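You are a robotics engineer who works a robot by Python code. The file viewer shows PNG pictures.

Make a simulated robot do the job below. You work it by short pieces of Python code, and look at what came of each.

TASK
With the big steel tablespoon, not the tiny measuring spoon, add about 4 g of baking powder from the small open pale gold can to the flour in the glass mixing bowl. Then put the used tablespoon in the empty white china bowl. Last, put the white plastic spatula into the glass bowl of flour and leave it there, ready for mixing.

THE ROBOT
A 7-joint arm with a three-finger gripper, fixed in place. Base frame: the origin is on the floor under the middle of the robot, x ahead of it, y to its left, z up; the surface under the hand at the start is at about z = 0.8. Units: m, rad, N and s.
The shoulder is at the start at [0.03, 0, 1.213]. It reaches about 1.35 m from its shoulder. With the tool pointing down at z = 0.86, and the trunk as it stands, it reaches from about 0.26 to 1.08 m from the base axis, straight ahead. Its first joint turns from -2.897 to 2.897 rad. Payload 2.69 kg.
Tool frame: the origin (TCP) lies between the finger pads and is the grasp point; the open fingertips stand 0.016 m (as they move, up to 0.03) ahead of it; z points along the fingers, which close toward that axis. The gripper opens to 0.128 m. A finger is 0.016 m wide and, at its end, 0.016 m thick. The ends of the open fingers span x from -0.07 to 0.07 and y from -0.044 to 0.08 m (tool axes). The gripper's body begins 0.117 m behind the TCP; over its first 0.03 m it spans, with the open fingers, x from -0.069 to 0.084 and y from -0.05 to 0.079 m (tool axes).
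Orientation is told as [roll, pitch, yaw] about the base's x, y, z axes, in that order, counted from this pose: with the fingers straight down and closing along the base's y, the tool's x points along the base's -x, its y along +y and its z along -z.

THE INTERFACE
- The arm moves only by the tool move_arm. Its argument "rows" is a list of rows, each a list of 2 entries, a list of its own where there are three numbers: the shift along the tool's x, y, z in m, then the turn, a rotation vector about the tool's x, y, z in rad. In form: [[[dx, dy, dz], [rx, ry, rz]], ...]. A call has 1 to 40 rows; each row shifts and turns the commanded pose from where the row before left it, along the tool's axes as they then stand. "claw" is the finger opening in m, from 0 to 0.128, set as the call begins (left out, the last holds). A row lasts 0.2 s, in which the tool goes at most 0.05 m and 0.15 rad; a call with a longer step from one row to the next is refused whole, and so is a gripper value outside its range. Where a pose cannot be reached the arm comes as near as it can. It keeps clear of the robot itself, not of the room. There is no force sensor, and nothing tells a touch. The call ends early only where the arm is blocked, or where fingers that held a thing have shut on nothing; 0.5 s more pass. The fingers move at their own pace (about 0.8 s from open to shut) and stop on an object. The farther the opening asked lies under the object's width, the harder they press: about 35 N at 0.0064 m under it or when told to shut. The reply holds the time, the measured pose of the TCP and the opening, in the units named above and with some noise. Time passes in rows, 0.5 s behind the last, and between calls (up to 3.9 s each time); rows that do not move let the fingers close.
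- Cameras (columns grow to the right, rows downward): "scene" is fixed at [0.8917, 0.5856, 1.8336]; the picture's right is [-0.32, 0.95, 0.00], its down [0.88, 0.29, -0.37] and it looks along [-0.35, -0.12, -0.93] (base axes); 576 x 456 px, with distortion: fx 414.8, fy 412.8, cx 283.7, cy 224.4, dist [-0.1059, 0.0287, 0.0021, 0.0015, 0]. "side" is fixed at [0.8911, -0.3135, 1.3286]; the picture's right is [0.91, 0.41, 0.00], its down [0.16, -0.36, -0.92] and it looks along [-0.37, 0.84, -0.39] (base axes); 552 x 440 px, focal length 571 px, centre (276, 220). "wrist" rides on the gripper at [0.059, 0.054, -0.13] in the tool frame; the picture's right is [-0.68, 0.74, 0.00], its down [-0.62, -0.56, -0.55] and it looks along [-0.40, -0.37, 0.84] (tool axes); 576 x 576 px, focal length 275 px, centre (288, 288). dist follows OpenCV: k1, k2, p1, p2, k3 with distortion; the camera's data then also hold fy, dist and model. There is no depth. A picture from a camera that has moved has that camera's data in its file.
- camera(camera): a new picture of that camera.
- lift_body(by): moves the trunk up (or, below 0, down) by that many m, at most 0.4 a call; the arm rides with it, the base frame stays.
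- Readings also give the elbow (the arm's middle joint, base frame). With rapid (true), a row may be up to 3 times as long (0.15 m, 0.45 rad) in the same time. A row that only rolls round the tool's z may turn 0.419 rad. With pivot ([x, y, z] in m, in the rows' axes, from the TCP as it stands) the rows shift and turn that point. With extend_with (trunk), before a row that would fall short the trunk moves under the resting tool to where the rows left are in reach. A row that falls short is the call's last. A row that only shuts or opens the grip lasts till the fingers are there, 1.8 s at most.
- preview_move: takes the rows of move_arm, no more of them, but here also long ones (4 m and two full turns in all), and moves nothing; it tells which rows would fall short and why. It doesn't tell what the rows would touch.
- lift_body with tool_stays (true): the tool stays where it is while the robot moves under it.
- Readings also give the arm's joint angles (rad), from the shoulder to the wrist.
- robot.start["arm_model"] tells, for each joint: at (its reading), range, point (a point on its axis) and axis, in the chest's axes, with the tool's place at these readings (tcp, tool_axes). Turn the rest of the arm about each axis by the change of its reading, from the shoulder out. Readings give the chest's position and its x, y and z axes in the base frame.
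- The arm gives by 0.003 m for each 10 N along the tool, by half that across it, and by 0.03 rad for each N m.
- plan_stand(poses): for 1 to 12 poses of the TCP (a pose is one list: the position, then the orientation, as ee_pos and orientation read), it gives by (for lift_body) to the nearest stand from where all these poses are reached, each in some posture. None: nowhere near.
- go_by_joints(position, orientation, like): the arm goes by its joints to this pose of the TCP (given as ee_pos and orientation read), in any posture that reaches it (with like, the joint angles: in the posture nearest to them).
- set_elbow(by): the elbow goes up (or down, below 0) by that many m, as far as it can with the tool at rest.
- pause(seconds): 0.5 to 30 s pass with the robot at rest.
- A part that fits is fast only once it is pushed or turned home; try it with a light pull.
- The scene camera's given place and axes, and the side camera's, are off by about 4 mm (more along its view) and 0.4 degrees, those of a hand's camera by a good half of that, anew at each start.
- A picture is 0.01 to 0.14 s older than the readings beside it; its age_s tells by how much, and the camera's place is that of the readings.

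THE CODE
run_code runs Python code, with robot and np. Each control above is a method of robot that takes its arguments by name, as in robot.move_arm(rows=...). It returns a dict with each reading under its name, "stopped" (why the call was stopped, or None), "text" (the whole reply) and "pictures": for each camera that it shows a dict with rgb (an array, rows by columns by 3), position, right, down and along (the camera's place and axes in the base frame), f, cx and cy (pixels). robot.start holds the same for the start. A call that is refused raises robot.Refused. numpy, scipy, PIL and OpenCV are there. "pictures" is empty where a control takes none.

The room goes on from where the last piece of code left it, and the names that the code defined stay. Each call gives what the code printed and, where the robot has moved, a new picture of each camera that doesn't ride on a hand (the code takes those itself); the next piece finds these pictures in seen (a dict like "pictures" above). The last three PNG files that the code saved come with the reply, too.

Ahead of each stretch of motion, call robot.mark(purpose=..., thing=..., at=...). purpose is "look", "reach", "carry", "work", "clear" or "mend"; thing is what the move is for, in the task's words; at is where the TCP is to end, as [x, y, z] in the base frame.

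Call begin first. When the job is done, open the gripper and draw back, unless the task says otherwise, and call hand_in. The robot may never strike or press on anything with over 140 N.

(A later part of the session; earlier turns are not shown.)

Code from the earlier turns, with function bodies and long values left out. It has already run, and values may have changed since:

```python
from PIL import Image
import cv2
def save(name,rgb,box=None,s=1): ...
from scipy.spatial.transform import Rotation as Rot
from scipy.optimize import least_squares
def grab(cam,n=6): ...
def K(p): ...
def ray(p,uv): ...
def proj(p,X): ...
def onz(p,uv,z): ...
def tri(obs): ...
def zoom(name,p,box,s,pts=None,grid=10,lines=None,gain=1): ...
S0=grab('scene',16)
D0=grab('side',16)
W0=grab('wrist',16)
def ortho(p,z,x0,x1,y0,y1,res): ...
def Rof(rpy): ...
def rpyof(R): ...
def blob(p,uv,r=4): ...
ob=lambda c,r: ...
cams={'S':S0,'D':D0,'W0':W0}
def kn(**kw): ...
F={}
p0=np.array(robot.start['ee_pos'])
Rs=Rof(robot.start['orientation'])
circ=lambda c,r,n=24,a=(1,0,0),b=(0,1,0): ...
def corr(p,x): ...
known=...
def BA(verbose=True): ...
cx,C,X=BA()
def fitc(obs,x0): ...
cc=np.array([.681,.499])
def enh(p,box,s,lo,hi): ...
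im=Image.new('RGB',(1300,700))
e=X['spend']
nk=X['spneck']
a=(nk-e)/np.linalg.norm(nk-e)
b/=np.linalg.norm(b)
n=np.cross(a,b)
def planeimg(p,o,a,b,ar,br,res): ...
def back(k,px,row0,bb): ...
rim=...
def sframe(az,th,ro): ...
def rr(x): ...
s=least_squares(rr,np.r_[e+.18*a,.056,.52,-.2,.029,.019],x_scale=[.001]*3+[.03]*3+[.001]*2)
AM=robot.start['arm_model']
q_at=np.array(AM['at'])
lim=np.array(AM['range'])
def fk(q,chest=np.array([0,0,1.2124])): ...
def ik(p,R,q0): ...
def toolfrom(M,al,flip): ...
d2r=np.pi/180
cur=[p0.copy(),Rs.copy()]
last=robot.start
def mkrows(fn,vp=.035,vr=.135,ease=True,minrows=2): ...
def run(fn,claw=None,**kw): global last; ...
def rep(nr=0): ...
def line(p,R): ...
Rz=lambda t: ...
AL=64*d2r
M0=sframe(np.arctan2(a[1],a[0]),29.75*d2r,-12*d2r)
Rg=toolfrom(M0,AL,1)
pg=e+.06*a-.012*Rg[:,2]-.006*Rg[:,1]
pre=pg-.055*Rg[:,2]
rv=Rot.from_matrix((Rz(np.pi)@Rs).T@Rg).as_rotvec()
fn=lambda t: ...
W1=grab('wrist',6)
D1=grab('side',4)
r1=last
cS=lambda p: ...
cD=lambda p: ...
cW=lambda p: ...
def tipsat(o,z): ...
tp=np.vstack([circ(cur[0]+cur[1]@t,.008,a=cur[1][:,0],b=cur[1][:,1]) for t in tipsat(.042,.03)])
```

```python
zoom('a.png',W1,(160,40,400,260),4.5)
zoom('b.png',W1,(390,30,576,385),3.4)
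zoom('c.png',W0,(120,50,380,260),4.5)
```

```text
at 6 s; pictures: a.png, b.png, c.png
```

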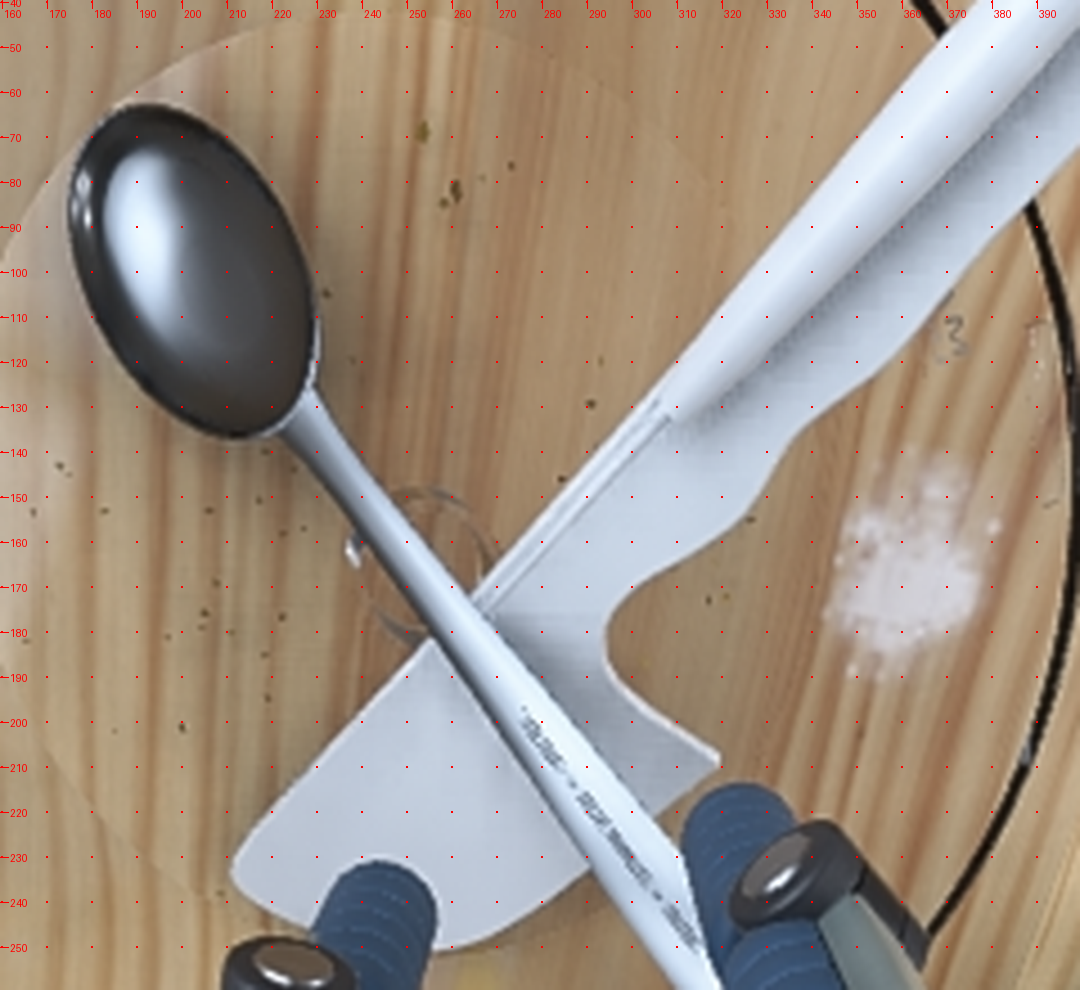

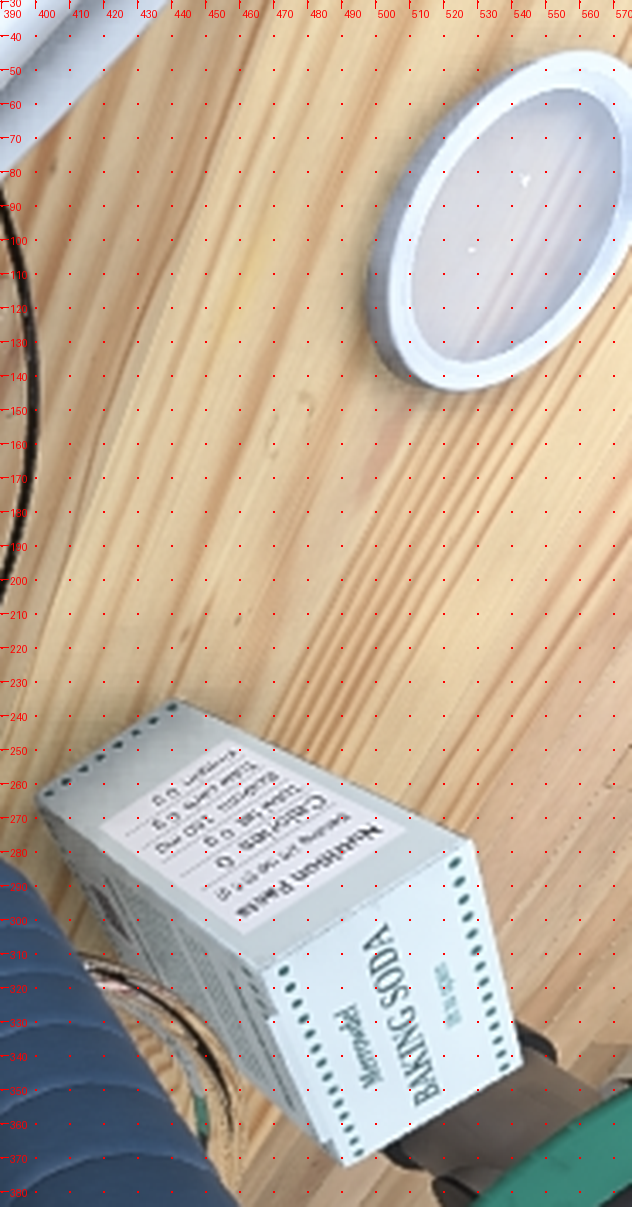

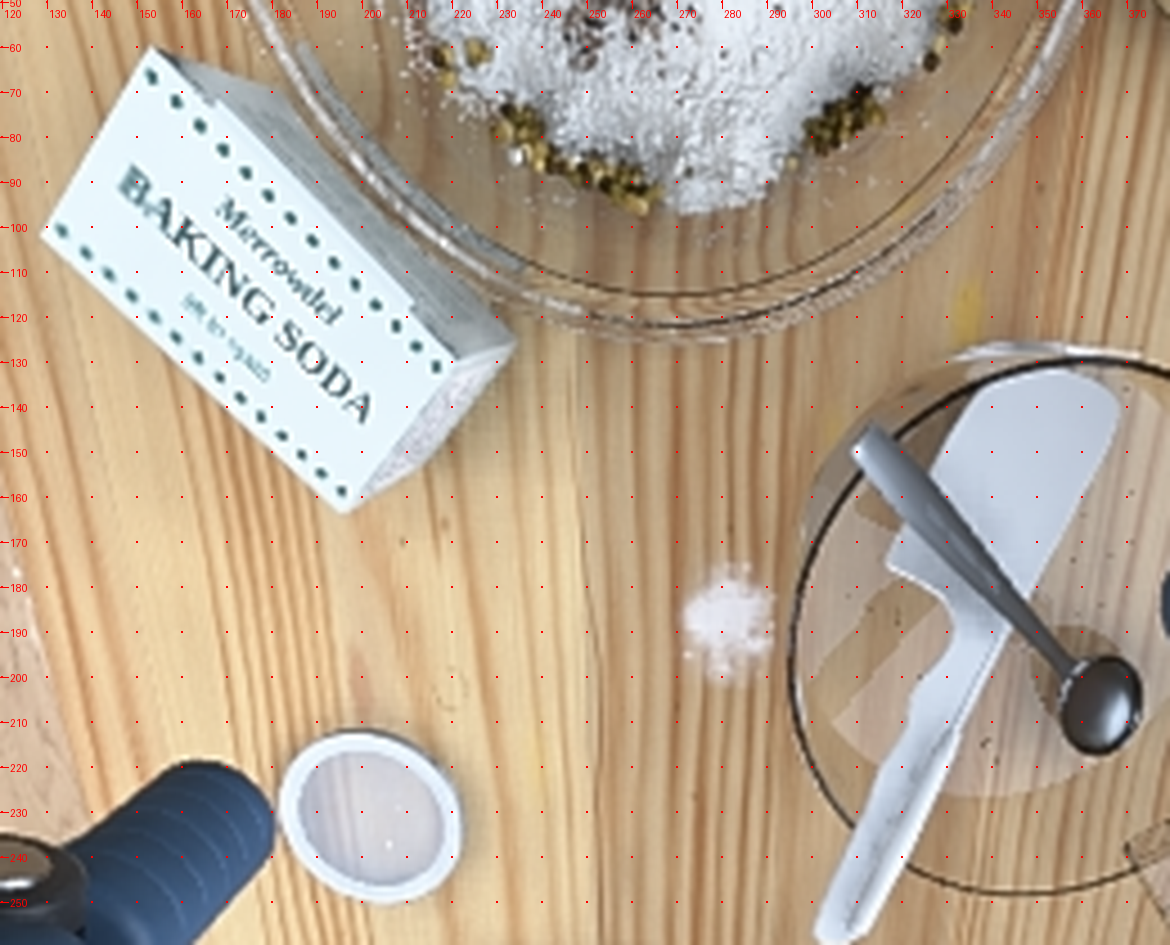

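```python
cams['W1']=W1
F['blob'][0]['W1']=(361,166.5);F['spneck'][0]['W1']=(225,131);F['heel'][0]['W1']=(319.5,209)
F['kb1']=(dict(W0=blob(W0,(216.6,131),3),W1=blob(W1,(473,315),3)),None)
F['kb2']=(dict(W0=blob(W0,(195.5,158.7),3),W1=blob(W1,(523.5,283),3),D=blob(D0,(229,351),3)),None)
F['kb1'][0]['D']=blob(D0,(245.5,330),3)
F['b3']=(dict(W0=blob(W0,(153.3,66.5),3),W1=(495,368.7),D=blob(D0,(187,315),3)),None)
F['b4']=(dict(W0=blob(W0,(133.3,100.5),3),W1=(537.7,343)),None)
F['lid']=(dict(W0=(206,237),W1=(544,82.5)),None)
F['m1']=(dict(W0=(209.2,170),W1=(459.3,211.8)),0)
F['m2']=(dict(W0=(338.5,214.5),W1=(260.7,82)),None)
F['m3']=(dict(W0=(323.8,199.8),W1=(291,129.3)),None)
p1=(np.array(r1['ee_pos'])+cur[0])/2;R1=cur[1].copy();t1=tipsat(.042,.029)
known+= [('D',p1+R1@t1[0],(379.7,326.3)),('D',p1+R1@t1[1],(401.3,317.3)),('D',p1+R1@t1[2],(364,309.5))]
cx,C,X=BA()
rim['W1']=np.array([(193,62.5),(182,67),(175,85),(178,105),(187,122),(200,134),(212,137),(230,110),(226,93),(217,77),(206,66)])
s=least_squares(rr,np.r_[e+.18*a,.056,.52,-.2,.029,.019],x_scale=[.001]*3+[.03]*3+[.001]*2);print(s.x,np.degrees(s.x[3:6]),np.abs(s.fun).max());bowlfit=s.x
e=X['spend'];nk=X['spneck'];a=(nk-e)/np.linalg.norm(nk-e);b=np.cross([0,0,1],a);b/=np.linalg.norm(b);n=np.cross(a,b)
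print(a,np.linalg.norm(nk-e),(s.x[:3]-e)@np.stack([a,b,n],1))
print('handle in tool frame',[(e+s_*a-cur[0])@cur[1] for s_ in(.04,.06,.08)])
zoom('a.png',C['W1'],(160,40,400,320),4,pts=np.vstack([np.vstack([circ(p1+R1@t,.008,a=R1[:,0],b=R1[:,1]) for t in t1]),[e+s_*a for s_ in np.arange(0,.211,.01)]]),grid=0)
```

```text
cost 40.367384883680785 
S [0.0028 0.0021 0.0136 0.0072 0.0086 0.0031] 
D [ 0.0016  0.0026  0.0015 -0.0008 -0.0052 -0.0001] 
W [-0.0002  0.0007  0.0004 -0.001   0.0023 -0.0008] table -0.00026279887338838084
k1 [0.9366 0.5069 0.7997] {'S': [-0.1, 0.1], 'D': [-0.1, -0.1], 'W0': [0.0, 0.0]}
k2 [1.0018 0.0773 0.7997] {'S': [-0.1, 0.0], 'W0': [-0.0, -0.1]}
k3 [0.5133 0.8133 0.7997] {'S': [0.0, -0.1], 'D': [0.1, 0.0]}
hole [0.8987 0.0848 0.8089] {'S': [0.1, 0.0], 'W0': [-0.1, 0.1]}
blob [0.7328 0.2275 0.8002] {'S': [0.8, -0.4], 'D': [1.3, 0.6], 'W0': [1.6, 0.0], 'W1': [1.5, 0.5]}
spend [0.7017 0.3106 0.908 ] {'S': [0.3, -0.1], 'D': [0.3, -0.0], 'W0': [-0.4, 0.0]}
spneck [0.8306 0.3173 0.8331] {'S': [0.3, -0.6], 'D': [-1.6, 0.0], 'W0': [0.1, 0.3], 'W1': [-0.3, -0.3]}
heel [0.745  0.2896 0.8546] {'S': [0.5, -0.8], 'D': [0.1, -0.6], 'W0': [-1.0, -0.5], 'W1': [-0.2, -1.1]}
d1 [0.6734 0.4694 0.896 ] {'S': [-0.7, -0.0], 'D': [0.4, 0.1], 'W0': [-0.1, -0.3]}
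d2 [0.706  0.5075 0.8957] {'S': [-0.5, 0.2], 'D': [0.2, 0.0], 'W0': [-0.1, -0.3]}
kb1 [0.6058 0.2326 0.9137] {'W0': [0.7, 0.5], 'W1': [-0.0, 0.3], 'D': [-3.0, 0.1]}
kb2 [0.6056 0.1844 0.9116] {'W0': [-0.5, -0.2], 'W1': [-0.0, -0.4], 'D': [0.1, -0.3]}
b3 [0.5161 0.231  0.9157] {'W0': [2.5, 0.2], 'W1': [0.1, 1.8], 'D': [-1.5, 0.7]}
b4 [0.5144 0.1813 0.9118] {'W0': [0.1, -0.1], 'W1': [0.1, -0.1]}
lid [0.6978 0.051  0.8085] {'W0': [-0.0, 0.0], 'W1': [-0.0, 0.0]}
m1 [0.622  0.1516 0.7998] {'W0': [-0.4, -0.3], 'W1': [-0.3, -0.4]}
m2 [0.841  0.2725 0.8066] {'W0': [-0.3, 0.5], 'W1': [-0.2, 0.1]}
m3 [0.8001 0.2699 0.8052] {'W0': [-0.0, 0.0], 'W1': [-0.0, 0.0]}
S [0.4 0.1]
S [-0.1  0.4]
D [ 0.3 -0. ]
D [-0.1  0.5]
D [ 0.3 -0. ]
W0 [-0.1 -0.1]
W0 [1.  0.3]
W0 [0.1 0.8]
D [ 0.1 -0.4]
D [0.2 0.1]
D [-0.1  0.1]
[ 0.856   0.3183  0.8193  0.0603  0.521  -0.2303  0.0279  0.019 ] [  3.4575  29.8522 -13.1961] 0.05980620307668126
[ 0.8639  0.0449 -0.5016] 0.14918605198419171 [ 0.1781 -0.0003  0.0008]
handle in tool frame [array([-0.0192,  0.007 ,  0.0579]), array([-0.0013,  0.0071,  0.0667]), array([0.0167, 0.0071, 0.0756])]
at 6 s; pictures: a.png
```

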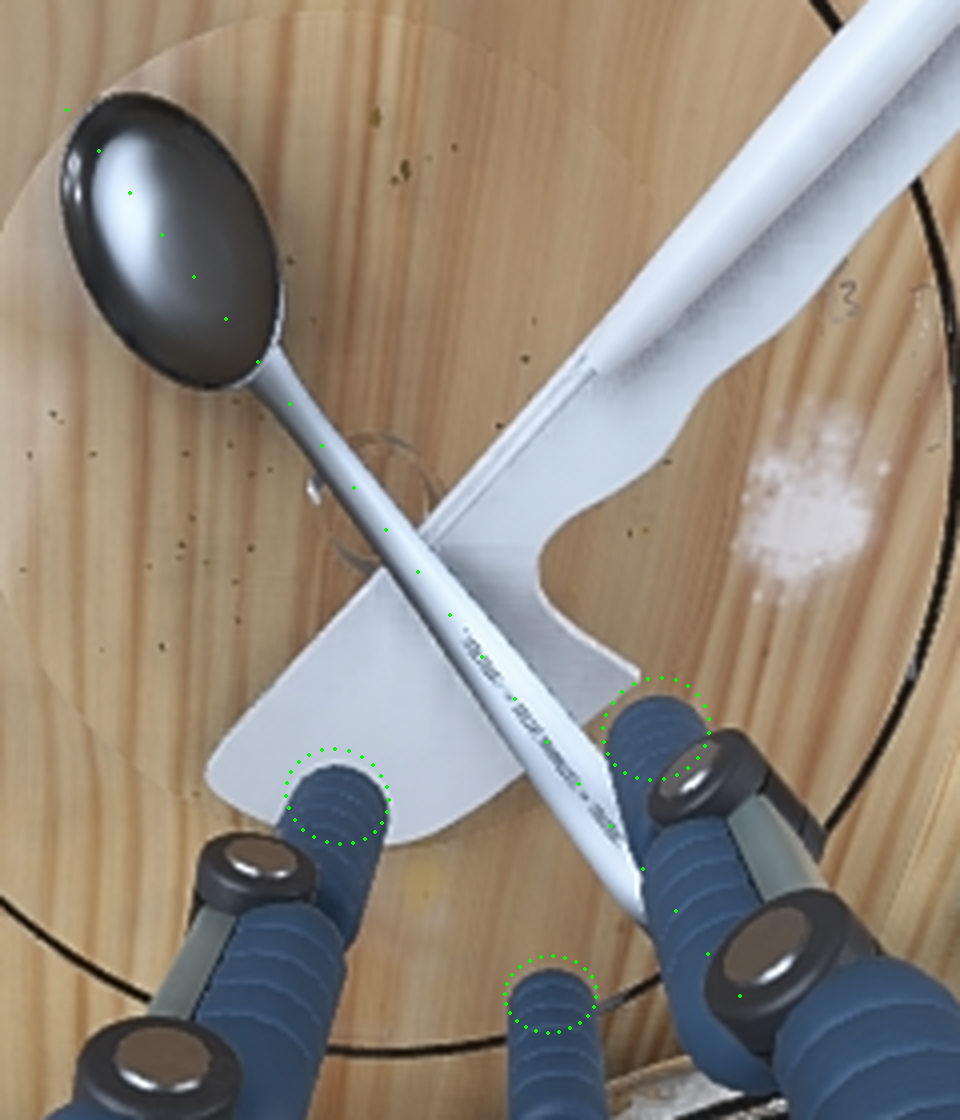

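```python
del F['b3'];del F['kb1'][0]['D']
cx,C,X=BA(False);print(cx[:19],X['spend'],X['spneck'])
pg=cur[0]+cur[1]@np.array([-.0005,.001,.057])
robot.mark(purpose='reach',thing='big steel tablespoon',at=pg.tolist())
run(line(pg,cur[1]),vp=.016)
last=robot.move_arm(rows=[[[0,0,0],[0,0,0]]],claw=0.013);rep()
W2=grab('wrist',6);D2=grab('side',4);S2=grab('scene',4);r2=last
zoom('a.png',cW(W2),(100,20,400,340),3.5,grid=20)
zoom('b.png',cD(D2),(310,260,490,440),6)
```

```text
[ 0.0025  0.0025  0.0139  0.0076  0.009   0.0038  0.0017  0.0021  0.0029
 -0.0014 -0.0048  0.0007 -0.      0.0009  0.0003 -0.0002  0.0012 -0.0012
 -0.0005] [0.7015 0.3106 0.9081] [0.8306 0.3172 0.8334]
6 rows; t 7.4 stopped None pos [0.7536 0.317  0.8857] err [-0.0002 -0.0041 -0.0006] [ 0.0042 -0.0012 -0.0052] open 0.0419 q [-0.466, 0.658, 0.508, 1.213, -0.187, 0.897, -2.698]
0 rows; t 8.1 stopped None pos [0.7536 0.3171 0.8854] err [-0.0002 -0.004  -0.0009] [ 0.001   0.0004 -0.004 ] open 0.0216 q [-0.466, 0.658, 0.508, 1.213, -0.188, 0.897, -2.697]
at 8 s; pictures: scene, side, a.png, b.png
```

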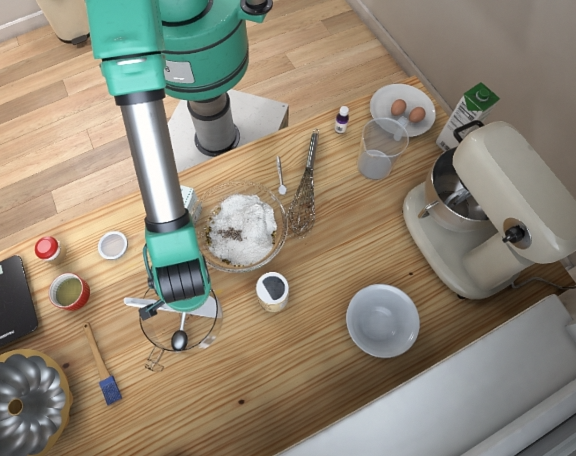

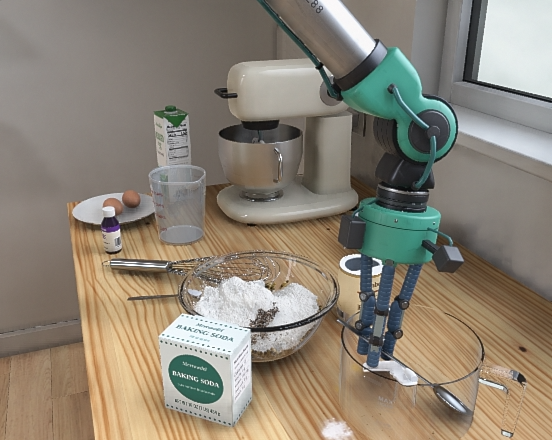

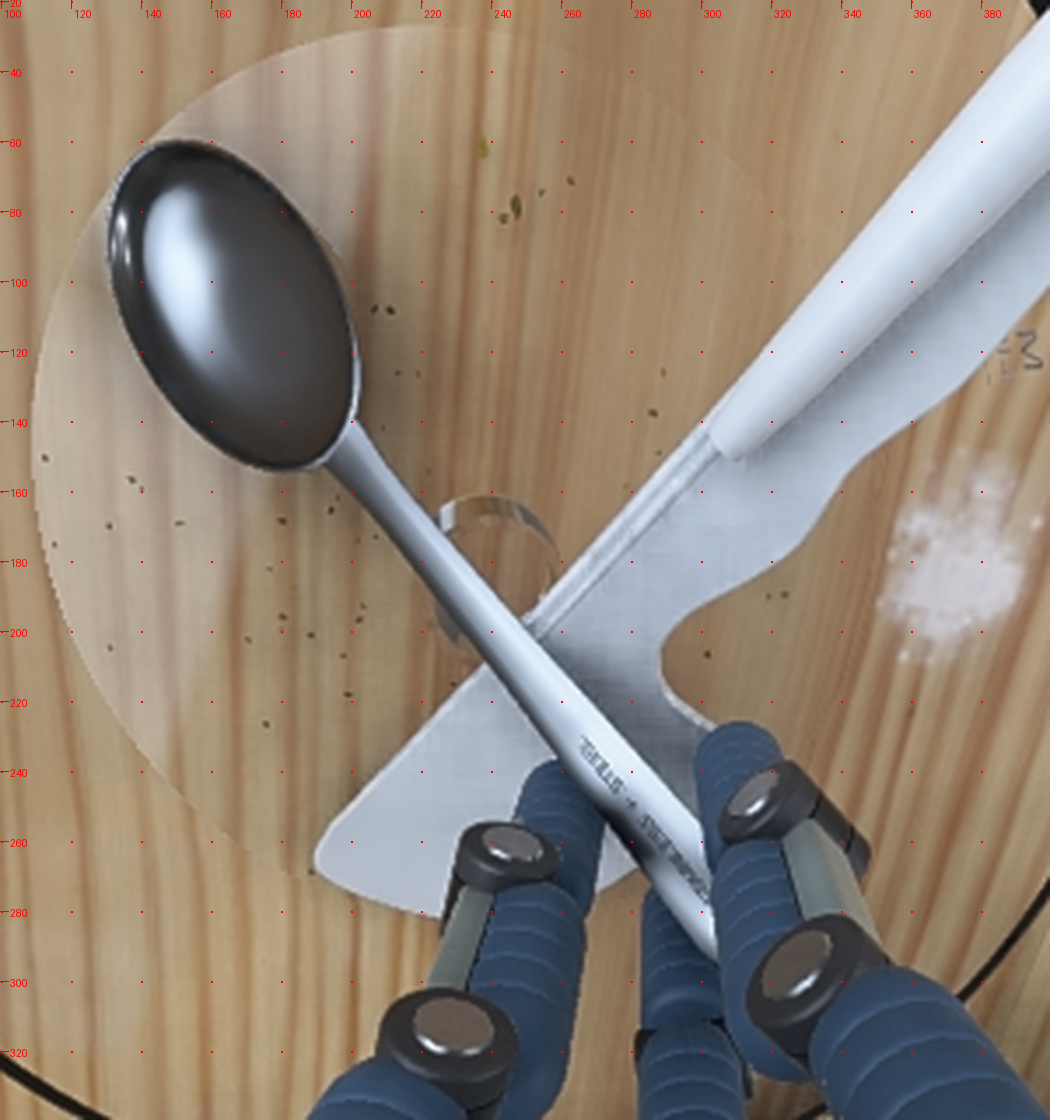

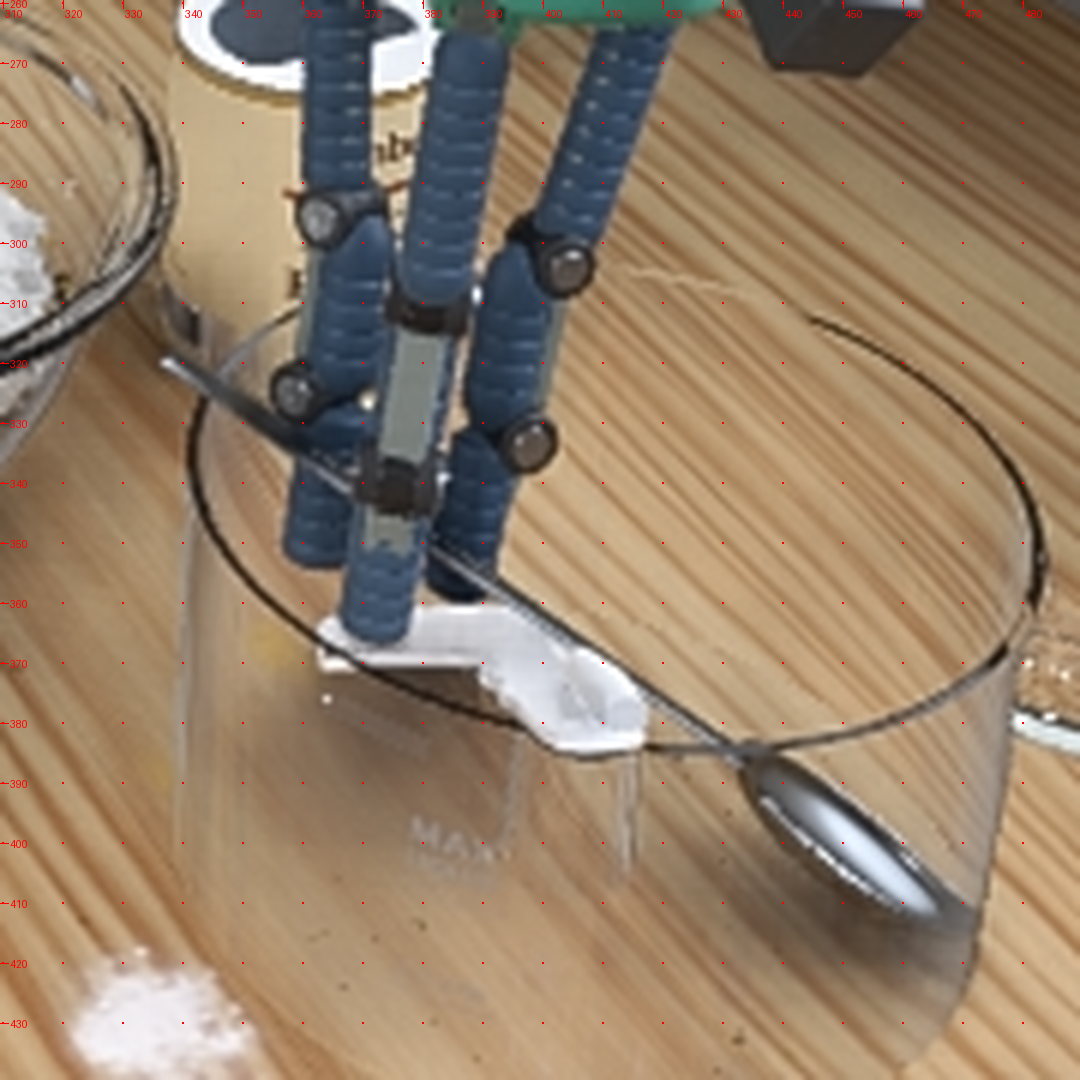

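```python
from scipy.interpolate import PchipInterpolator as PI
pm=np.array(r2['ee_pos']);Rm=Rof(r2['orientation'])
C['W2']=cW(W2);C['D2']=cD(D2);C['S2']=cS(S2)
nk2=tri([(C['W2'],np.array((196,146))),(C['D2'],np.array((433,385.7)))]);print(nk2,(nk2[0]-pm)@Rm)
nkT=(nk2[0]-pm)@Rm
aT=np.array([np.sin(AL),0,np.cos(AL)]);gT=np.array([0,.0045,.010]);aT=(nkT-gT)/np.linalg.norm(nkT-gT);print(aT)
bT=np.array([0,-1.,0]);bT-=aT*(aT@bT);bT/=np.linalg.norm(bT);MT=np.stack([aT,bT,np.cross(aT,bT)],1);tipT=nkT+.057*aT
def spose(tip,az,th,ro=0):
    R=sframe(az*d2r,th*d2r,ro*d2r)@MT.T;return np.array(tip)-R@tipT,R
def sstate(p,R):
    M=R@MT;az=np.arctan2(M[1,0],M[0,0]);th=-np.arcsin(M[2,0]);M0_=sframe(az,th,0)
    return np.r_[p+R@tipT,az/d2r,th/d2r,np.arctan2(M[:,1]@M0_[:,2],M[:,1]@M0_[:,1])/d2r]
print(sstate(*cur))
camT=(W2['position']-pm)@Rm;camB=Rm.T@np.stack([W2['right'],W2['down'],W2['along']],1)
def wcam(p,R):
    B=R@camB;return dict(position=p+R@camT,right=B[:,0],down=B[:,1],along=B[:,2],f=274.8,cx=288,cy=288)
cc=np.array([.680,.4975])
for tip,az,th in[((.76,.45,.94),-30,45),((.72,.47,.94),-41,55),((.69,.49,.95),-41,65),((.675,.503,.95),-41,75),((.675,.503,.92),-41,75),((.675,.503,.92),-41,65)]:
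    p,R=spose(tip,az,th);w=wcam(p,R);v=w['position']-np.r_[cc,.895]
    print(tip,th,p,'cam',v,'tilt',np.degrees(np.arctan2(np.hypot(*v[:2]),v[2])),'can px',proj(w,np.r_[cc,.895]))
```

```text
(array([0.8304, 0.3194, 0.8341]), [array([-1.3, -1.4]), array([-0.8, -0.1])]) [0.0799 0.0004 0.0463]
[ 0.9093 -0.0465  0.4135]
[  0.8802   0.3293   0.8076   6.5462  28.7516 -10.4048]
(0.76, 0.45, 0.94) 45 [0.6768 0.5034 1.0517] cam [ 0.055  -0.0884  0.2604] tilt 21.79346467394591 can px [241.9663 153.343 ]
(0.72, 0.47, 0.94) 55 [0.6643 0.5246 1.0671] cam [ 0.0359 -0.0874  0.2573] tilt 20.166361126881778 can px [193.8747  96.3479]
(0.69, 0.49, 0.95) 65 [0.6518 0.5294 1.0887] cam [ 0.0333 -0.0912  0.2578] tilt 20.64484056905426 can px [129.9181  44.9549]
(0.675, 0.503, 0.95) 75 [0.6556 0.526  1.0961] cam [ 0.0441 -0.1006  0.2421] tilt 24.401885845289147 can px [80.9945  5.1272]
(0.675, 0.503, 0.92) 75 [0.6556 0.526  1.0661] cam [ 0.0441 -0.1006  0.2121] tilt 27.376184469025446 can px [100.6892  34.2316]
(0.675, 0.503, 0.92) 65 [0.6368 0.5424 1.0587] cam [ 0.0183 -0.0782  0.2278] tilt 19.429837298015205 can px [108.0752  39.3364]
at 8 s; pictures: none, as the robot has not moved
```

```python
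def spath(wps):
    W=np.vstack([sstate(*cur)]+[np.array(w,float) for w in wps])
    d=np.r_[0,np.cumsum(np.linalg.norm(np.diff(W,axis=0)*[1,1,1,.002,.002,.002],axis=1))];f=PI(d/d[-1],W)
    def fn(t):
        w=f(t);return spose(w[:3],*w[3:])
    return fn
fn=spath([(.868,.329,.85,6,30,-10),(.84,.345,.932,-2,34,-6),(.75,.44,.945,-26,49,-2),(.673,.504,.92,-41,60,0)])
robot.mark(purpose='carry',thing='big steel tablespoon to the baking powder can',at=fn(1)[0].tolist())
run(fn,vp=.03,vr=.11)
W3=grab('wrist',10);D3=grab('side',6);S3=grab('scene',4);r3=last
zoom('a.png',W3,(20,0,340,320),3.5,grid=20)
zoom('b.png',D3,(300,170,420,290),9)
enh(W3,(70,10,200,130),8,0,130).save('c.png')
```

```text
15 rows; t 11.6 stopped None pos [0.6256 0.5504 1.0555] err [-0.0003 -0.0008  0.0021] [-0.0021 -0.0026 -0.0033] open 0.0216 q [-0.555, 0.6, 0.407, 1.199, 0.62, 1.23, -2.133]
at 12 s; pictures: scene, side, a.png, b.png, c.png
```

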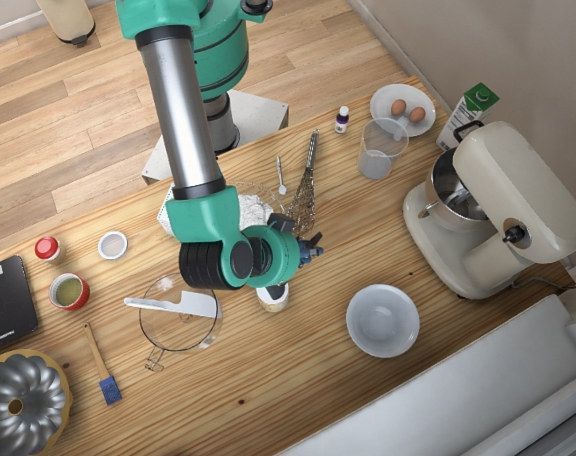

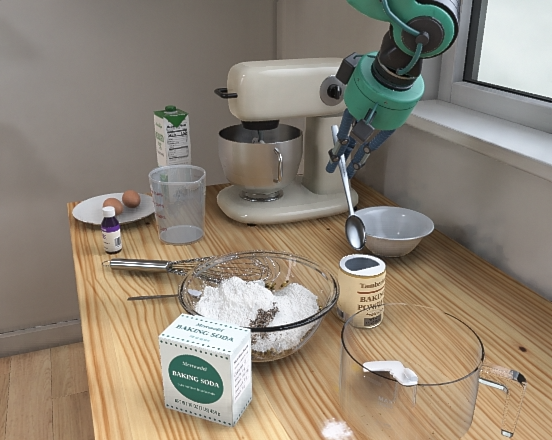

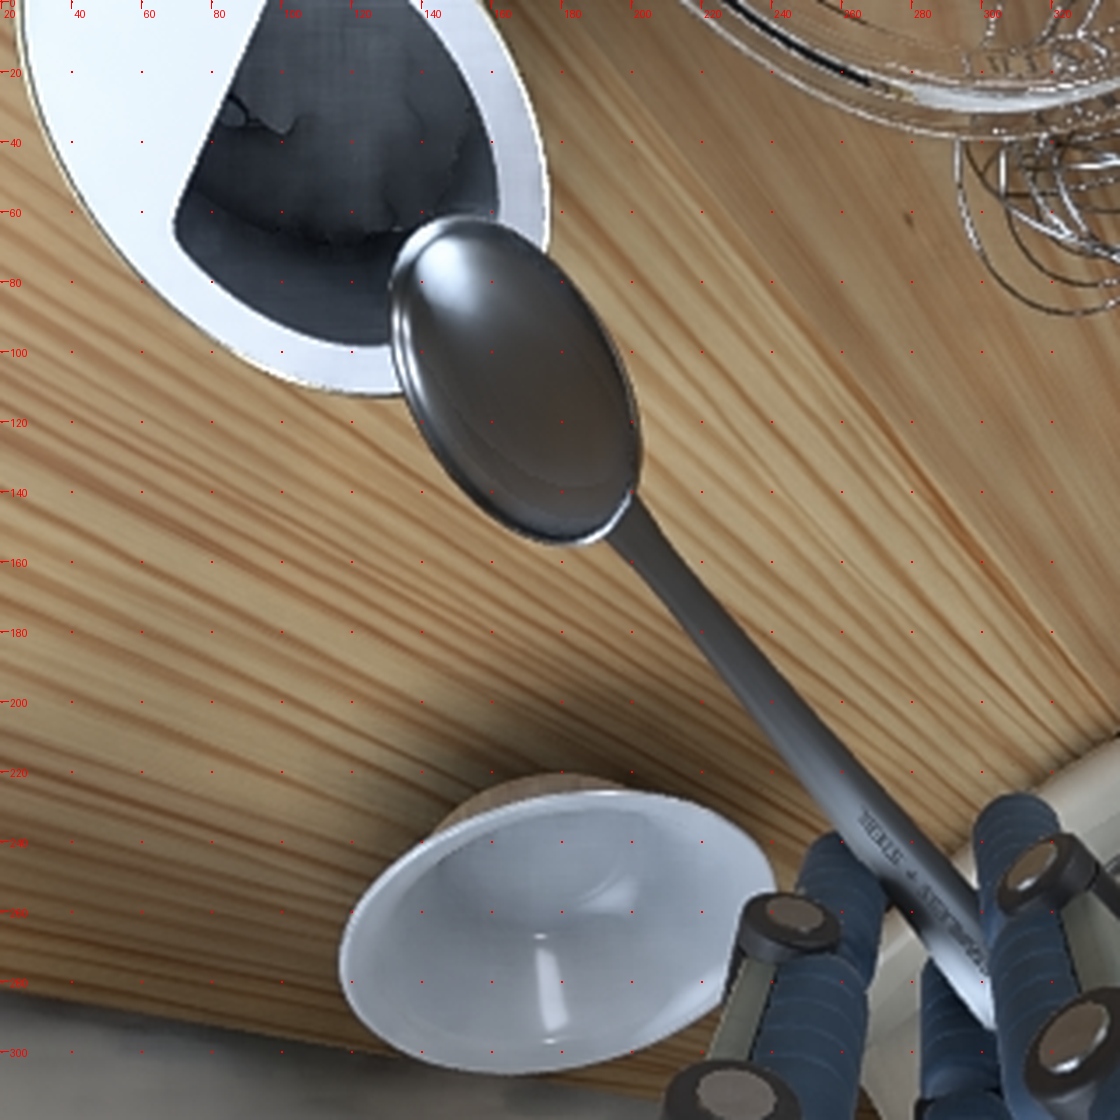

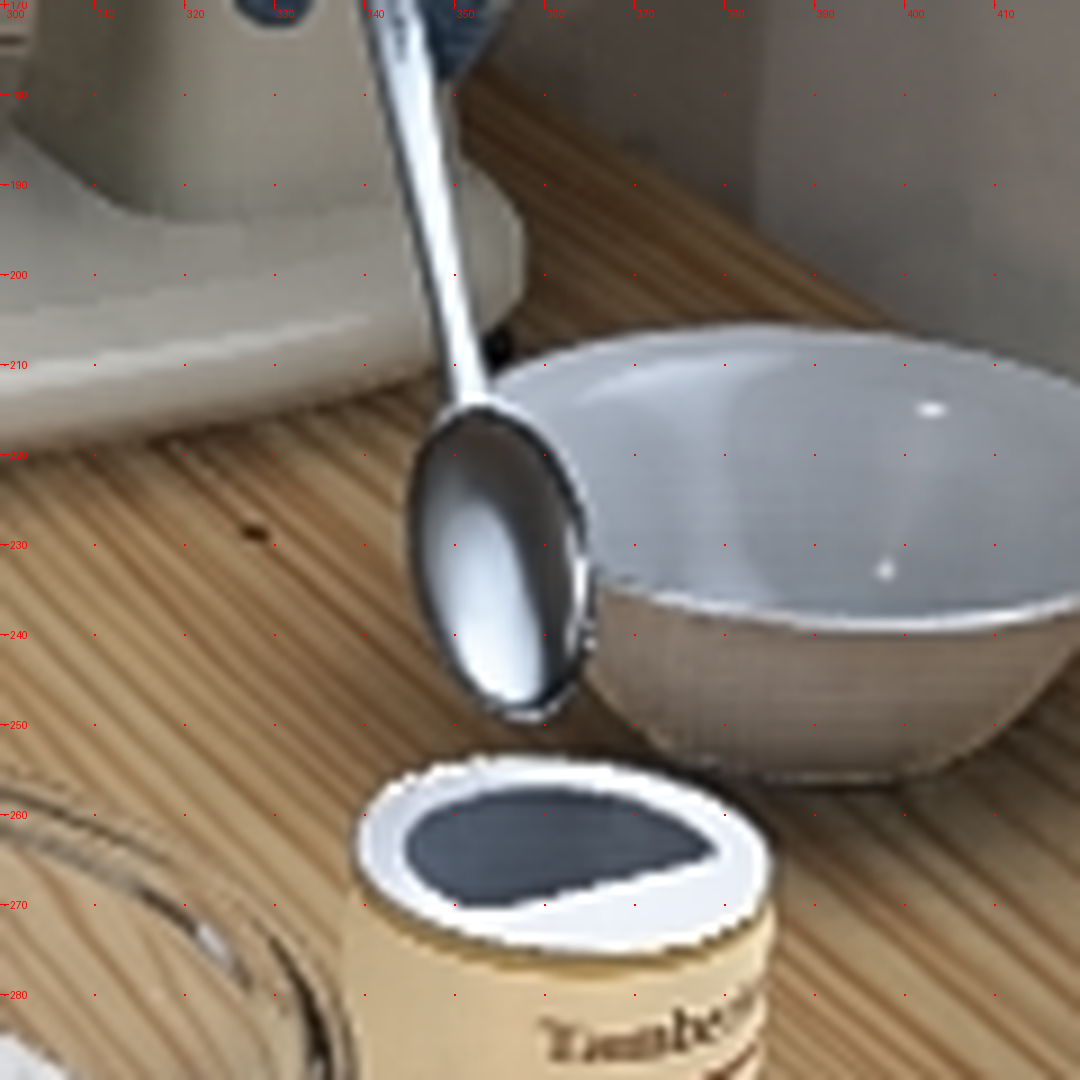

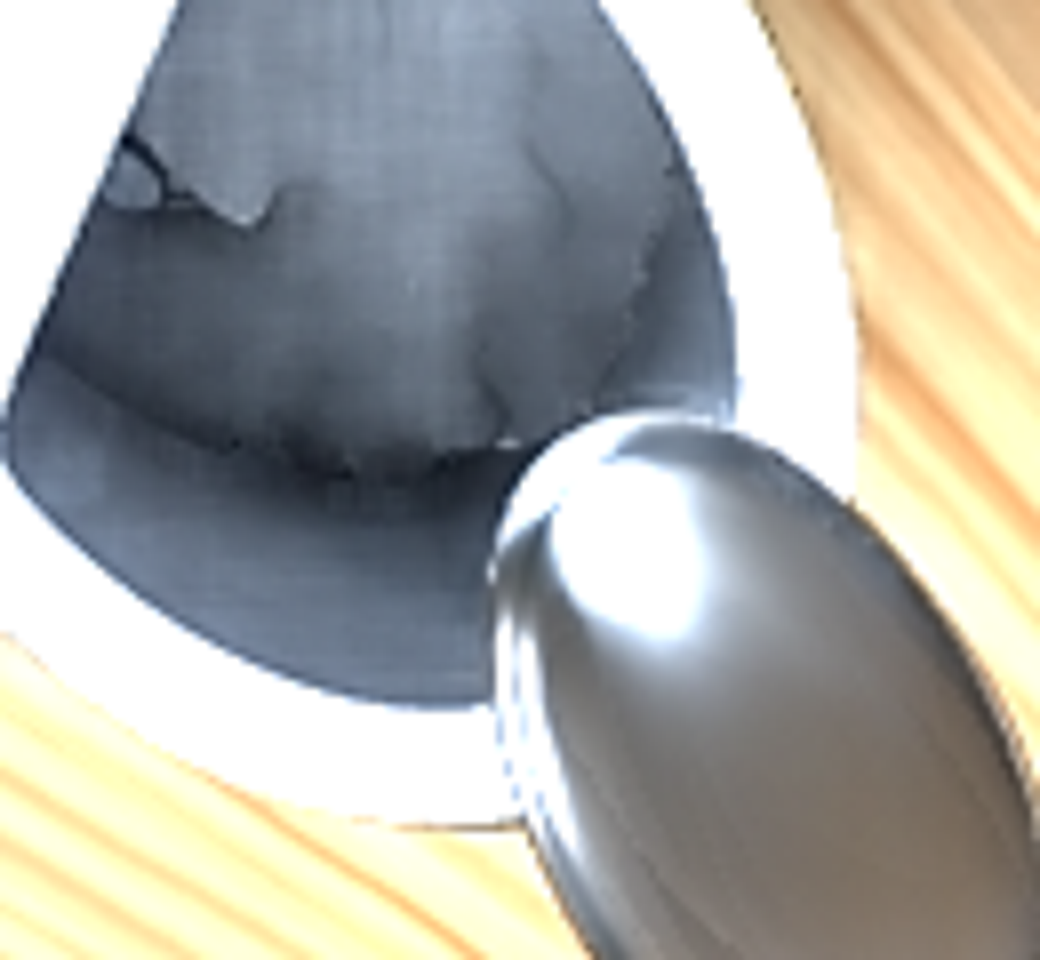

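```python
cams['W3']=W3;F['k3'][0]['W3']=blob(W3,(279,62),4);F['d2'][0]['W3']=(69.5,65)
cams['W2']=W2;F['m2'][0]['W2']=(247,79);F['m3'][0]['W2']=(286,137.5);F['m4']=(dict(W1=(380.5,156.3),W2=(395.5,168.5)),0.0003)
cx,C,X=BA(False);print(cx[:43]);print(X['d1'],X['d2'],proj(C['W3'],X['d2']),proj(C['W3'],X['k3']))
C['D3']=cD(D3);C['D2']=cD(D2);C['S2']=cS(S2);C['S3']=cS(S3)
can=fitc(dict(S=[(272,271.4),(255.7,288),(288,287.5),(272,303.5)],D=[(339,262.5),(385,266),(359,253.3),(366,275.7)],W0=[(391.7,12),(419,46),(450,26),(460,1),(398,34)],W3=[(26,10),(40,54),(60,79.5),(100,108),(128,112.5),(176.5,60),(170,27),(158,1)]),[.7,.5,.9,.036]);print('can',can)
hole=fitc(dict(S=[(272,275.6),(284.4,287),(280,278.7),(280,297),(265,277.7)],D=[(344.5,264),(360,256.8),(372,259.5)],W0=[(400.3,8),(452,1),(449.7,10)],W3=[(80,79),(100,92.5),(124,98),(161.5,55),(154,27),(138,1)]),[.7,.5,.9,.03]);print('hole',hole)
ch=onz(C['W3'],[(95.5,0),(83,29),(71.5,55)],can[0][2]);cc=hole[0][:2];dv=(ch[2]-ch[0])[:2];dv/=np.linalg.norm(dv);nv=np.array([dv[1],-dv[0]]);print('chord',(ch[:,:2]-cc)@nv,np.degrees(np.arctan2(nv[1],nv[0])))
pe=[(70+u/8-.5,10+v/8-.5) for u,v in[(50,350),(130,405),(230,445),(350,472),(450,455),(600,390),(640,290),(675,190)]]
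for uv in pe: print(np.round(uv),[(z,round(float(np.linalg.norm(onz(C['W3'],uv,z)[:2]-cc))*1000,1)) for z in(.86,.85,.84,.83,.82)])
print('edge',fitc(dict(W3=pe,W0=[(431,2),(431.5,9),(431,16)],S=[(267,280.5),(272,279.7)]),[.68,.5,.83,.035]))
# spoon bowl in tool frame
def toolof(w):
    R=np.stack([w['right'],w['down'],w['along']],1)@camB.T;return w['position']-R@camT,R
def intool(c,pR):
    p,R=pR;q=dict(c);q['position']=(c['position']-p)@R
    for k in('right','down','along'):q[k]=c[k]@R
    return q
T3=toolof(corr(C['W3'],-cx[12:18]));print(T3[0],r3['ee_pos'],cur[0])
C['Wt']=intool(C['W3'],T3);C['Dt']=intool(C['D3'],T3)
rim={'Wt':np.array([(150,61),(138,66),(131,83),(133,105),(142,126),(160,147.5),(180,155),(202.7,128),(198,104),(186,81),(170,66.5)]),
'Dt':np.array([(344.8,228),(346.5,219),(346.5,237),(351,245.5),(357.5,249.7),(363,246),(365.5,237),(364.5,227),(360,218)])}
s=least_squares(rr,np.r_[nkT+.028*aT,-.05,-.42,np.pi,.029,.019],x_scale=[.001]*3+[.03]*3+[.001]*2);print(s.x,np.degrees(s.x[3:6]),np.abs(s.fun).max())
Mb=sframe(*s.x[3:6]);print('tip',s.x[:3]+Mb[:,0]*s.x[6],tipT);print(Mb,MT)
print('neck',tri([(C['Wt'],np.array((196.3,147.5))),(C['Dt'],np.array((352,214)))]),nkT)
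zoom('a.png',C['D3'],(310,110,400,260),7,pts=[T3[0]+T3[1]@(tipT-s_*aT) for s_ in np.arange(0,.207,.0103)])
zoom('b.png',C['S3'],(250,220,340,320),10,pts=[T3[0]+T3[1]@(tipT-s_*aT) for s_ in np.arange(0,.207,.0103)])
ims=[]
for z in(.825,.835,.845):
    row=[]
    for k,lo,hi in(('S',45,115),('W0',10,100),('W3',10,100)):
        row.append(np.clip((ortho(C[k],z,cc[0]-.04,cc[0]+.0399,cc[1]-.04,cc[1]+.0399,.0002)-lo)/(hi-lo),0,1)*255)
    ims.append(np.hstack(row))
save('c.png',np.vstack(ims))
```

```text
[ 0.0061  0.0024  0.015   0.0093  0.0038 -0.0016  0.0059  0.0014  0.0011
 -0.0028 -0.0116 -0.0011 -0.      0.0007 -0.0006 -0.0012 -0.0006 -0.0037
 -0.001   0.0002  0.0003  0.0001  0.0002  0.0022 -0.0002  0.     -0.0002
  0.0001  0.0003  0.0001 -0.0001 -0.0002 -0.     -0.0001 -0.0005 -0.0022
  0.0001 -0.0001  0.     -0.0001 -0.     -0.0001 -0.    ]
[0.672  0.4693 0.8955] [0.7053 0.5086 0.895 ] [69.7541 63.8564] [265.5787 239.9925]
can (array([0.6795, 0.4972, 0.8956, 0.0376]), np.float64(0.0023564525635563077))
hole (array([0.6799, 0.4971, 0.8936, 0.0288]), np.float64(0.0023340357863801536))
chord [0.0127 0.0126 0.0127] -40.66307028702749
[76. 53.] [(0.86, 28.6), (0.85, 31.1), (0.84, 33.7), (0.83, 36.4), (0.82, 39.2)]
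[86. 60.] [(0.86, 27.8), (0.85, 30.6), (0.84, 33.5), (0.83, 36.5), (0.82, 39.6)]
[98. 65.] [(0.86, 26.3), (0.85, 29.4), (0.84, 32.6), (0.83, 35.8), (0.82, 39.1)]
[113.  68.] [(0.86, 25.5), (0.85, 28.9), (0.84, 32.3), (0.83, 35.7), (0.82, 39.1)]
[126.  66.] [(0.86, 24.6), (0.85, 27.9), (0.84, 31.3), (0.83, 34.6), (0.82, 38.0)]
[144.  58.] [(0.86, 27.2), (0.85, 30.1), (0.84, 33.0), (0.83, 36.0), (0.82, 39.0)]
[150.  46.] [(0.86, 27.4), (0.85, 29.6), (0.84, 32.0), (0.83, 34.4), (0.82, 37.0)]
[154.  33.] [(0.86, 29.8), (0.85, 31.5), (0.84, 33.3), (0.83, 35.2), (0.82, 37.3)]
edge (array([0.6814, 0.4956, 0.8047, 0.0444]), np.float64(0.0016581807113449226))
[0.6262 0.5494 1.0546] [0.6256, 0.5504, 1.0555] [0.6259 0.5512 1.0534]
[ 0.1052 -0.0016  0.0632  0.0177 -0.3951  3.1077  0.0288  0.0194] [  1.0134 -22.6359 178.0576] 0.07850742677430235
tip [ 0.1318 -0.0011  0.0743] [ 0.1317 -0.0022  0.0699]
[[ 0.9228  0.0046  0.3852]
 [ 0.0163 -0.9995 -0.0271]
 [ 0.3849  0.0313 -0.9224]] [[ 0.9093 -0.0423  0.414 ]
 [-0.0465 -0.9989  0.    ]
 [ 0.4135 -0.0192 -0.9103]]
neck (array([ 0.079 , -0.0005,  0.0495]), [array([ 1.5, -0.4]), array([0.6, 0. ])]) [0.0799 0.0004 0.0463]
at 12 s; pictures: a.png, b.png, c.png
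```

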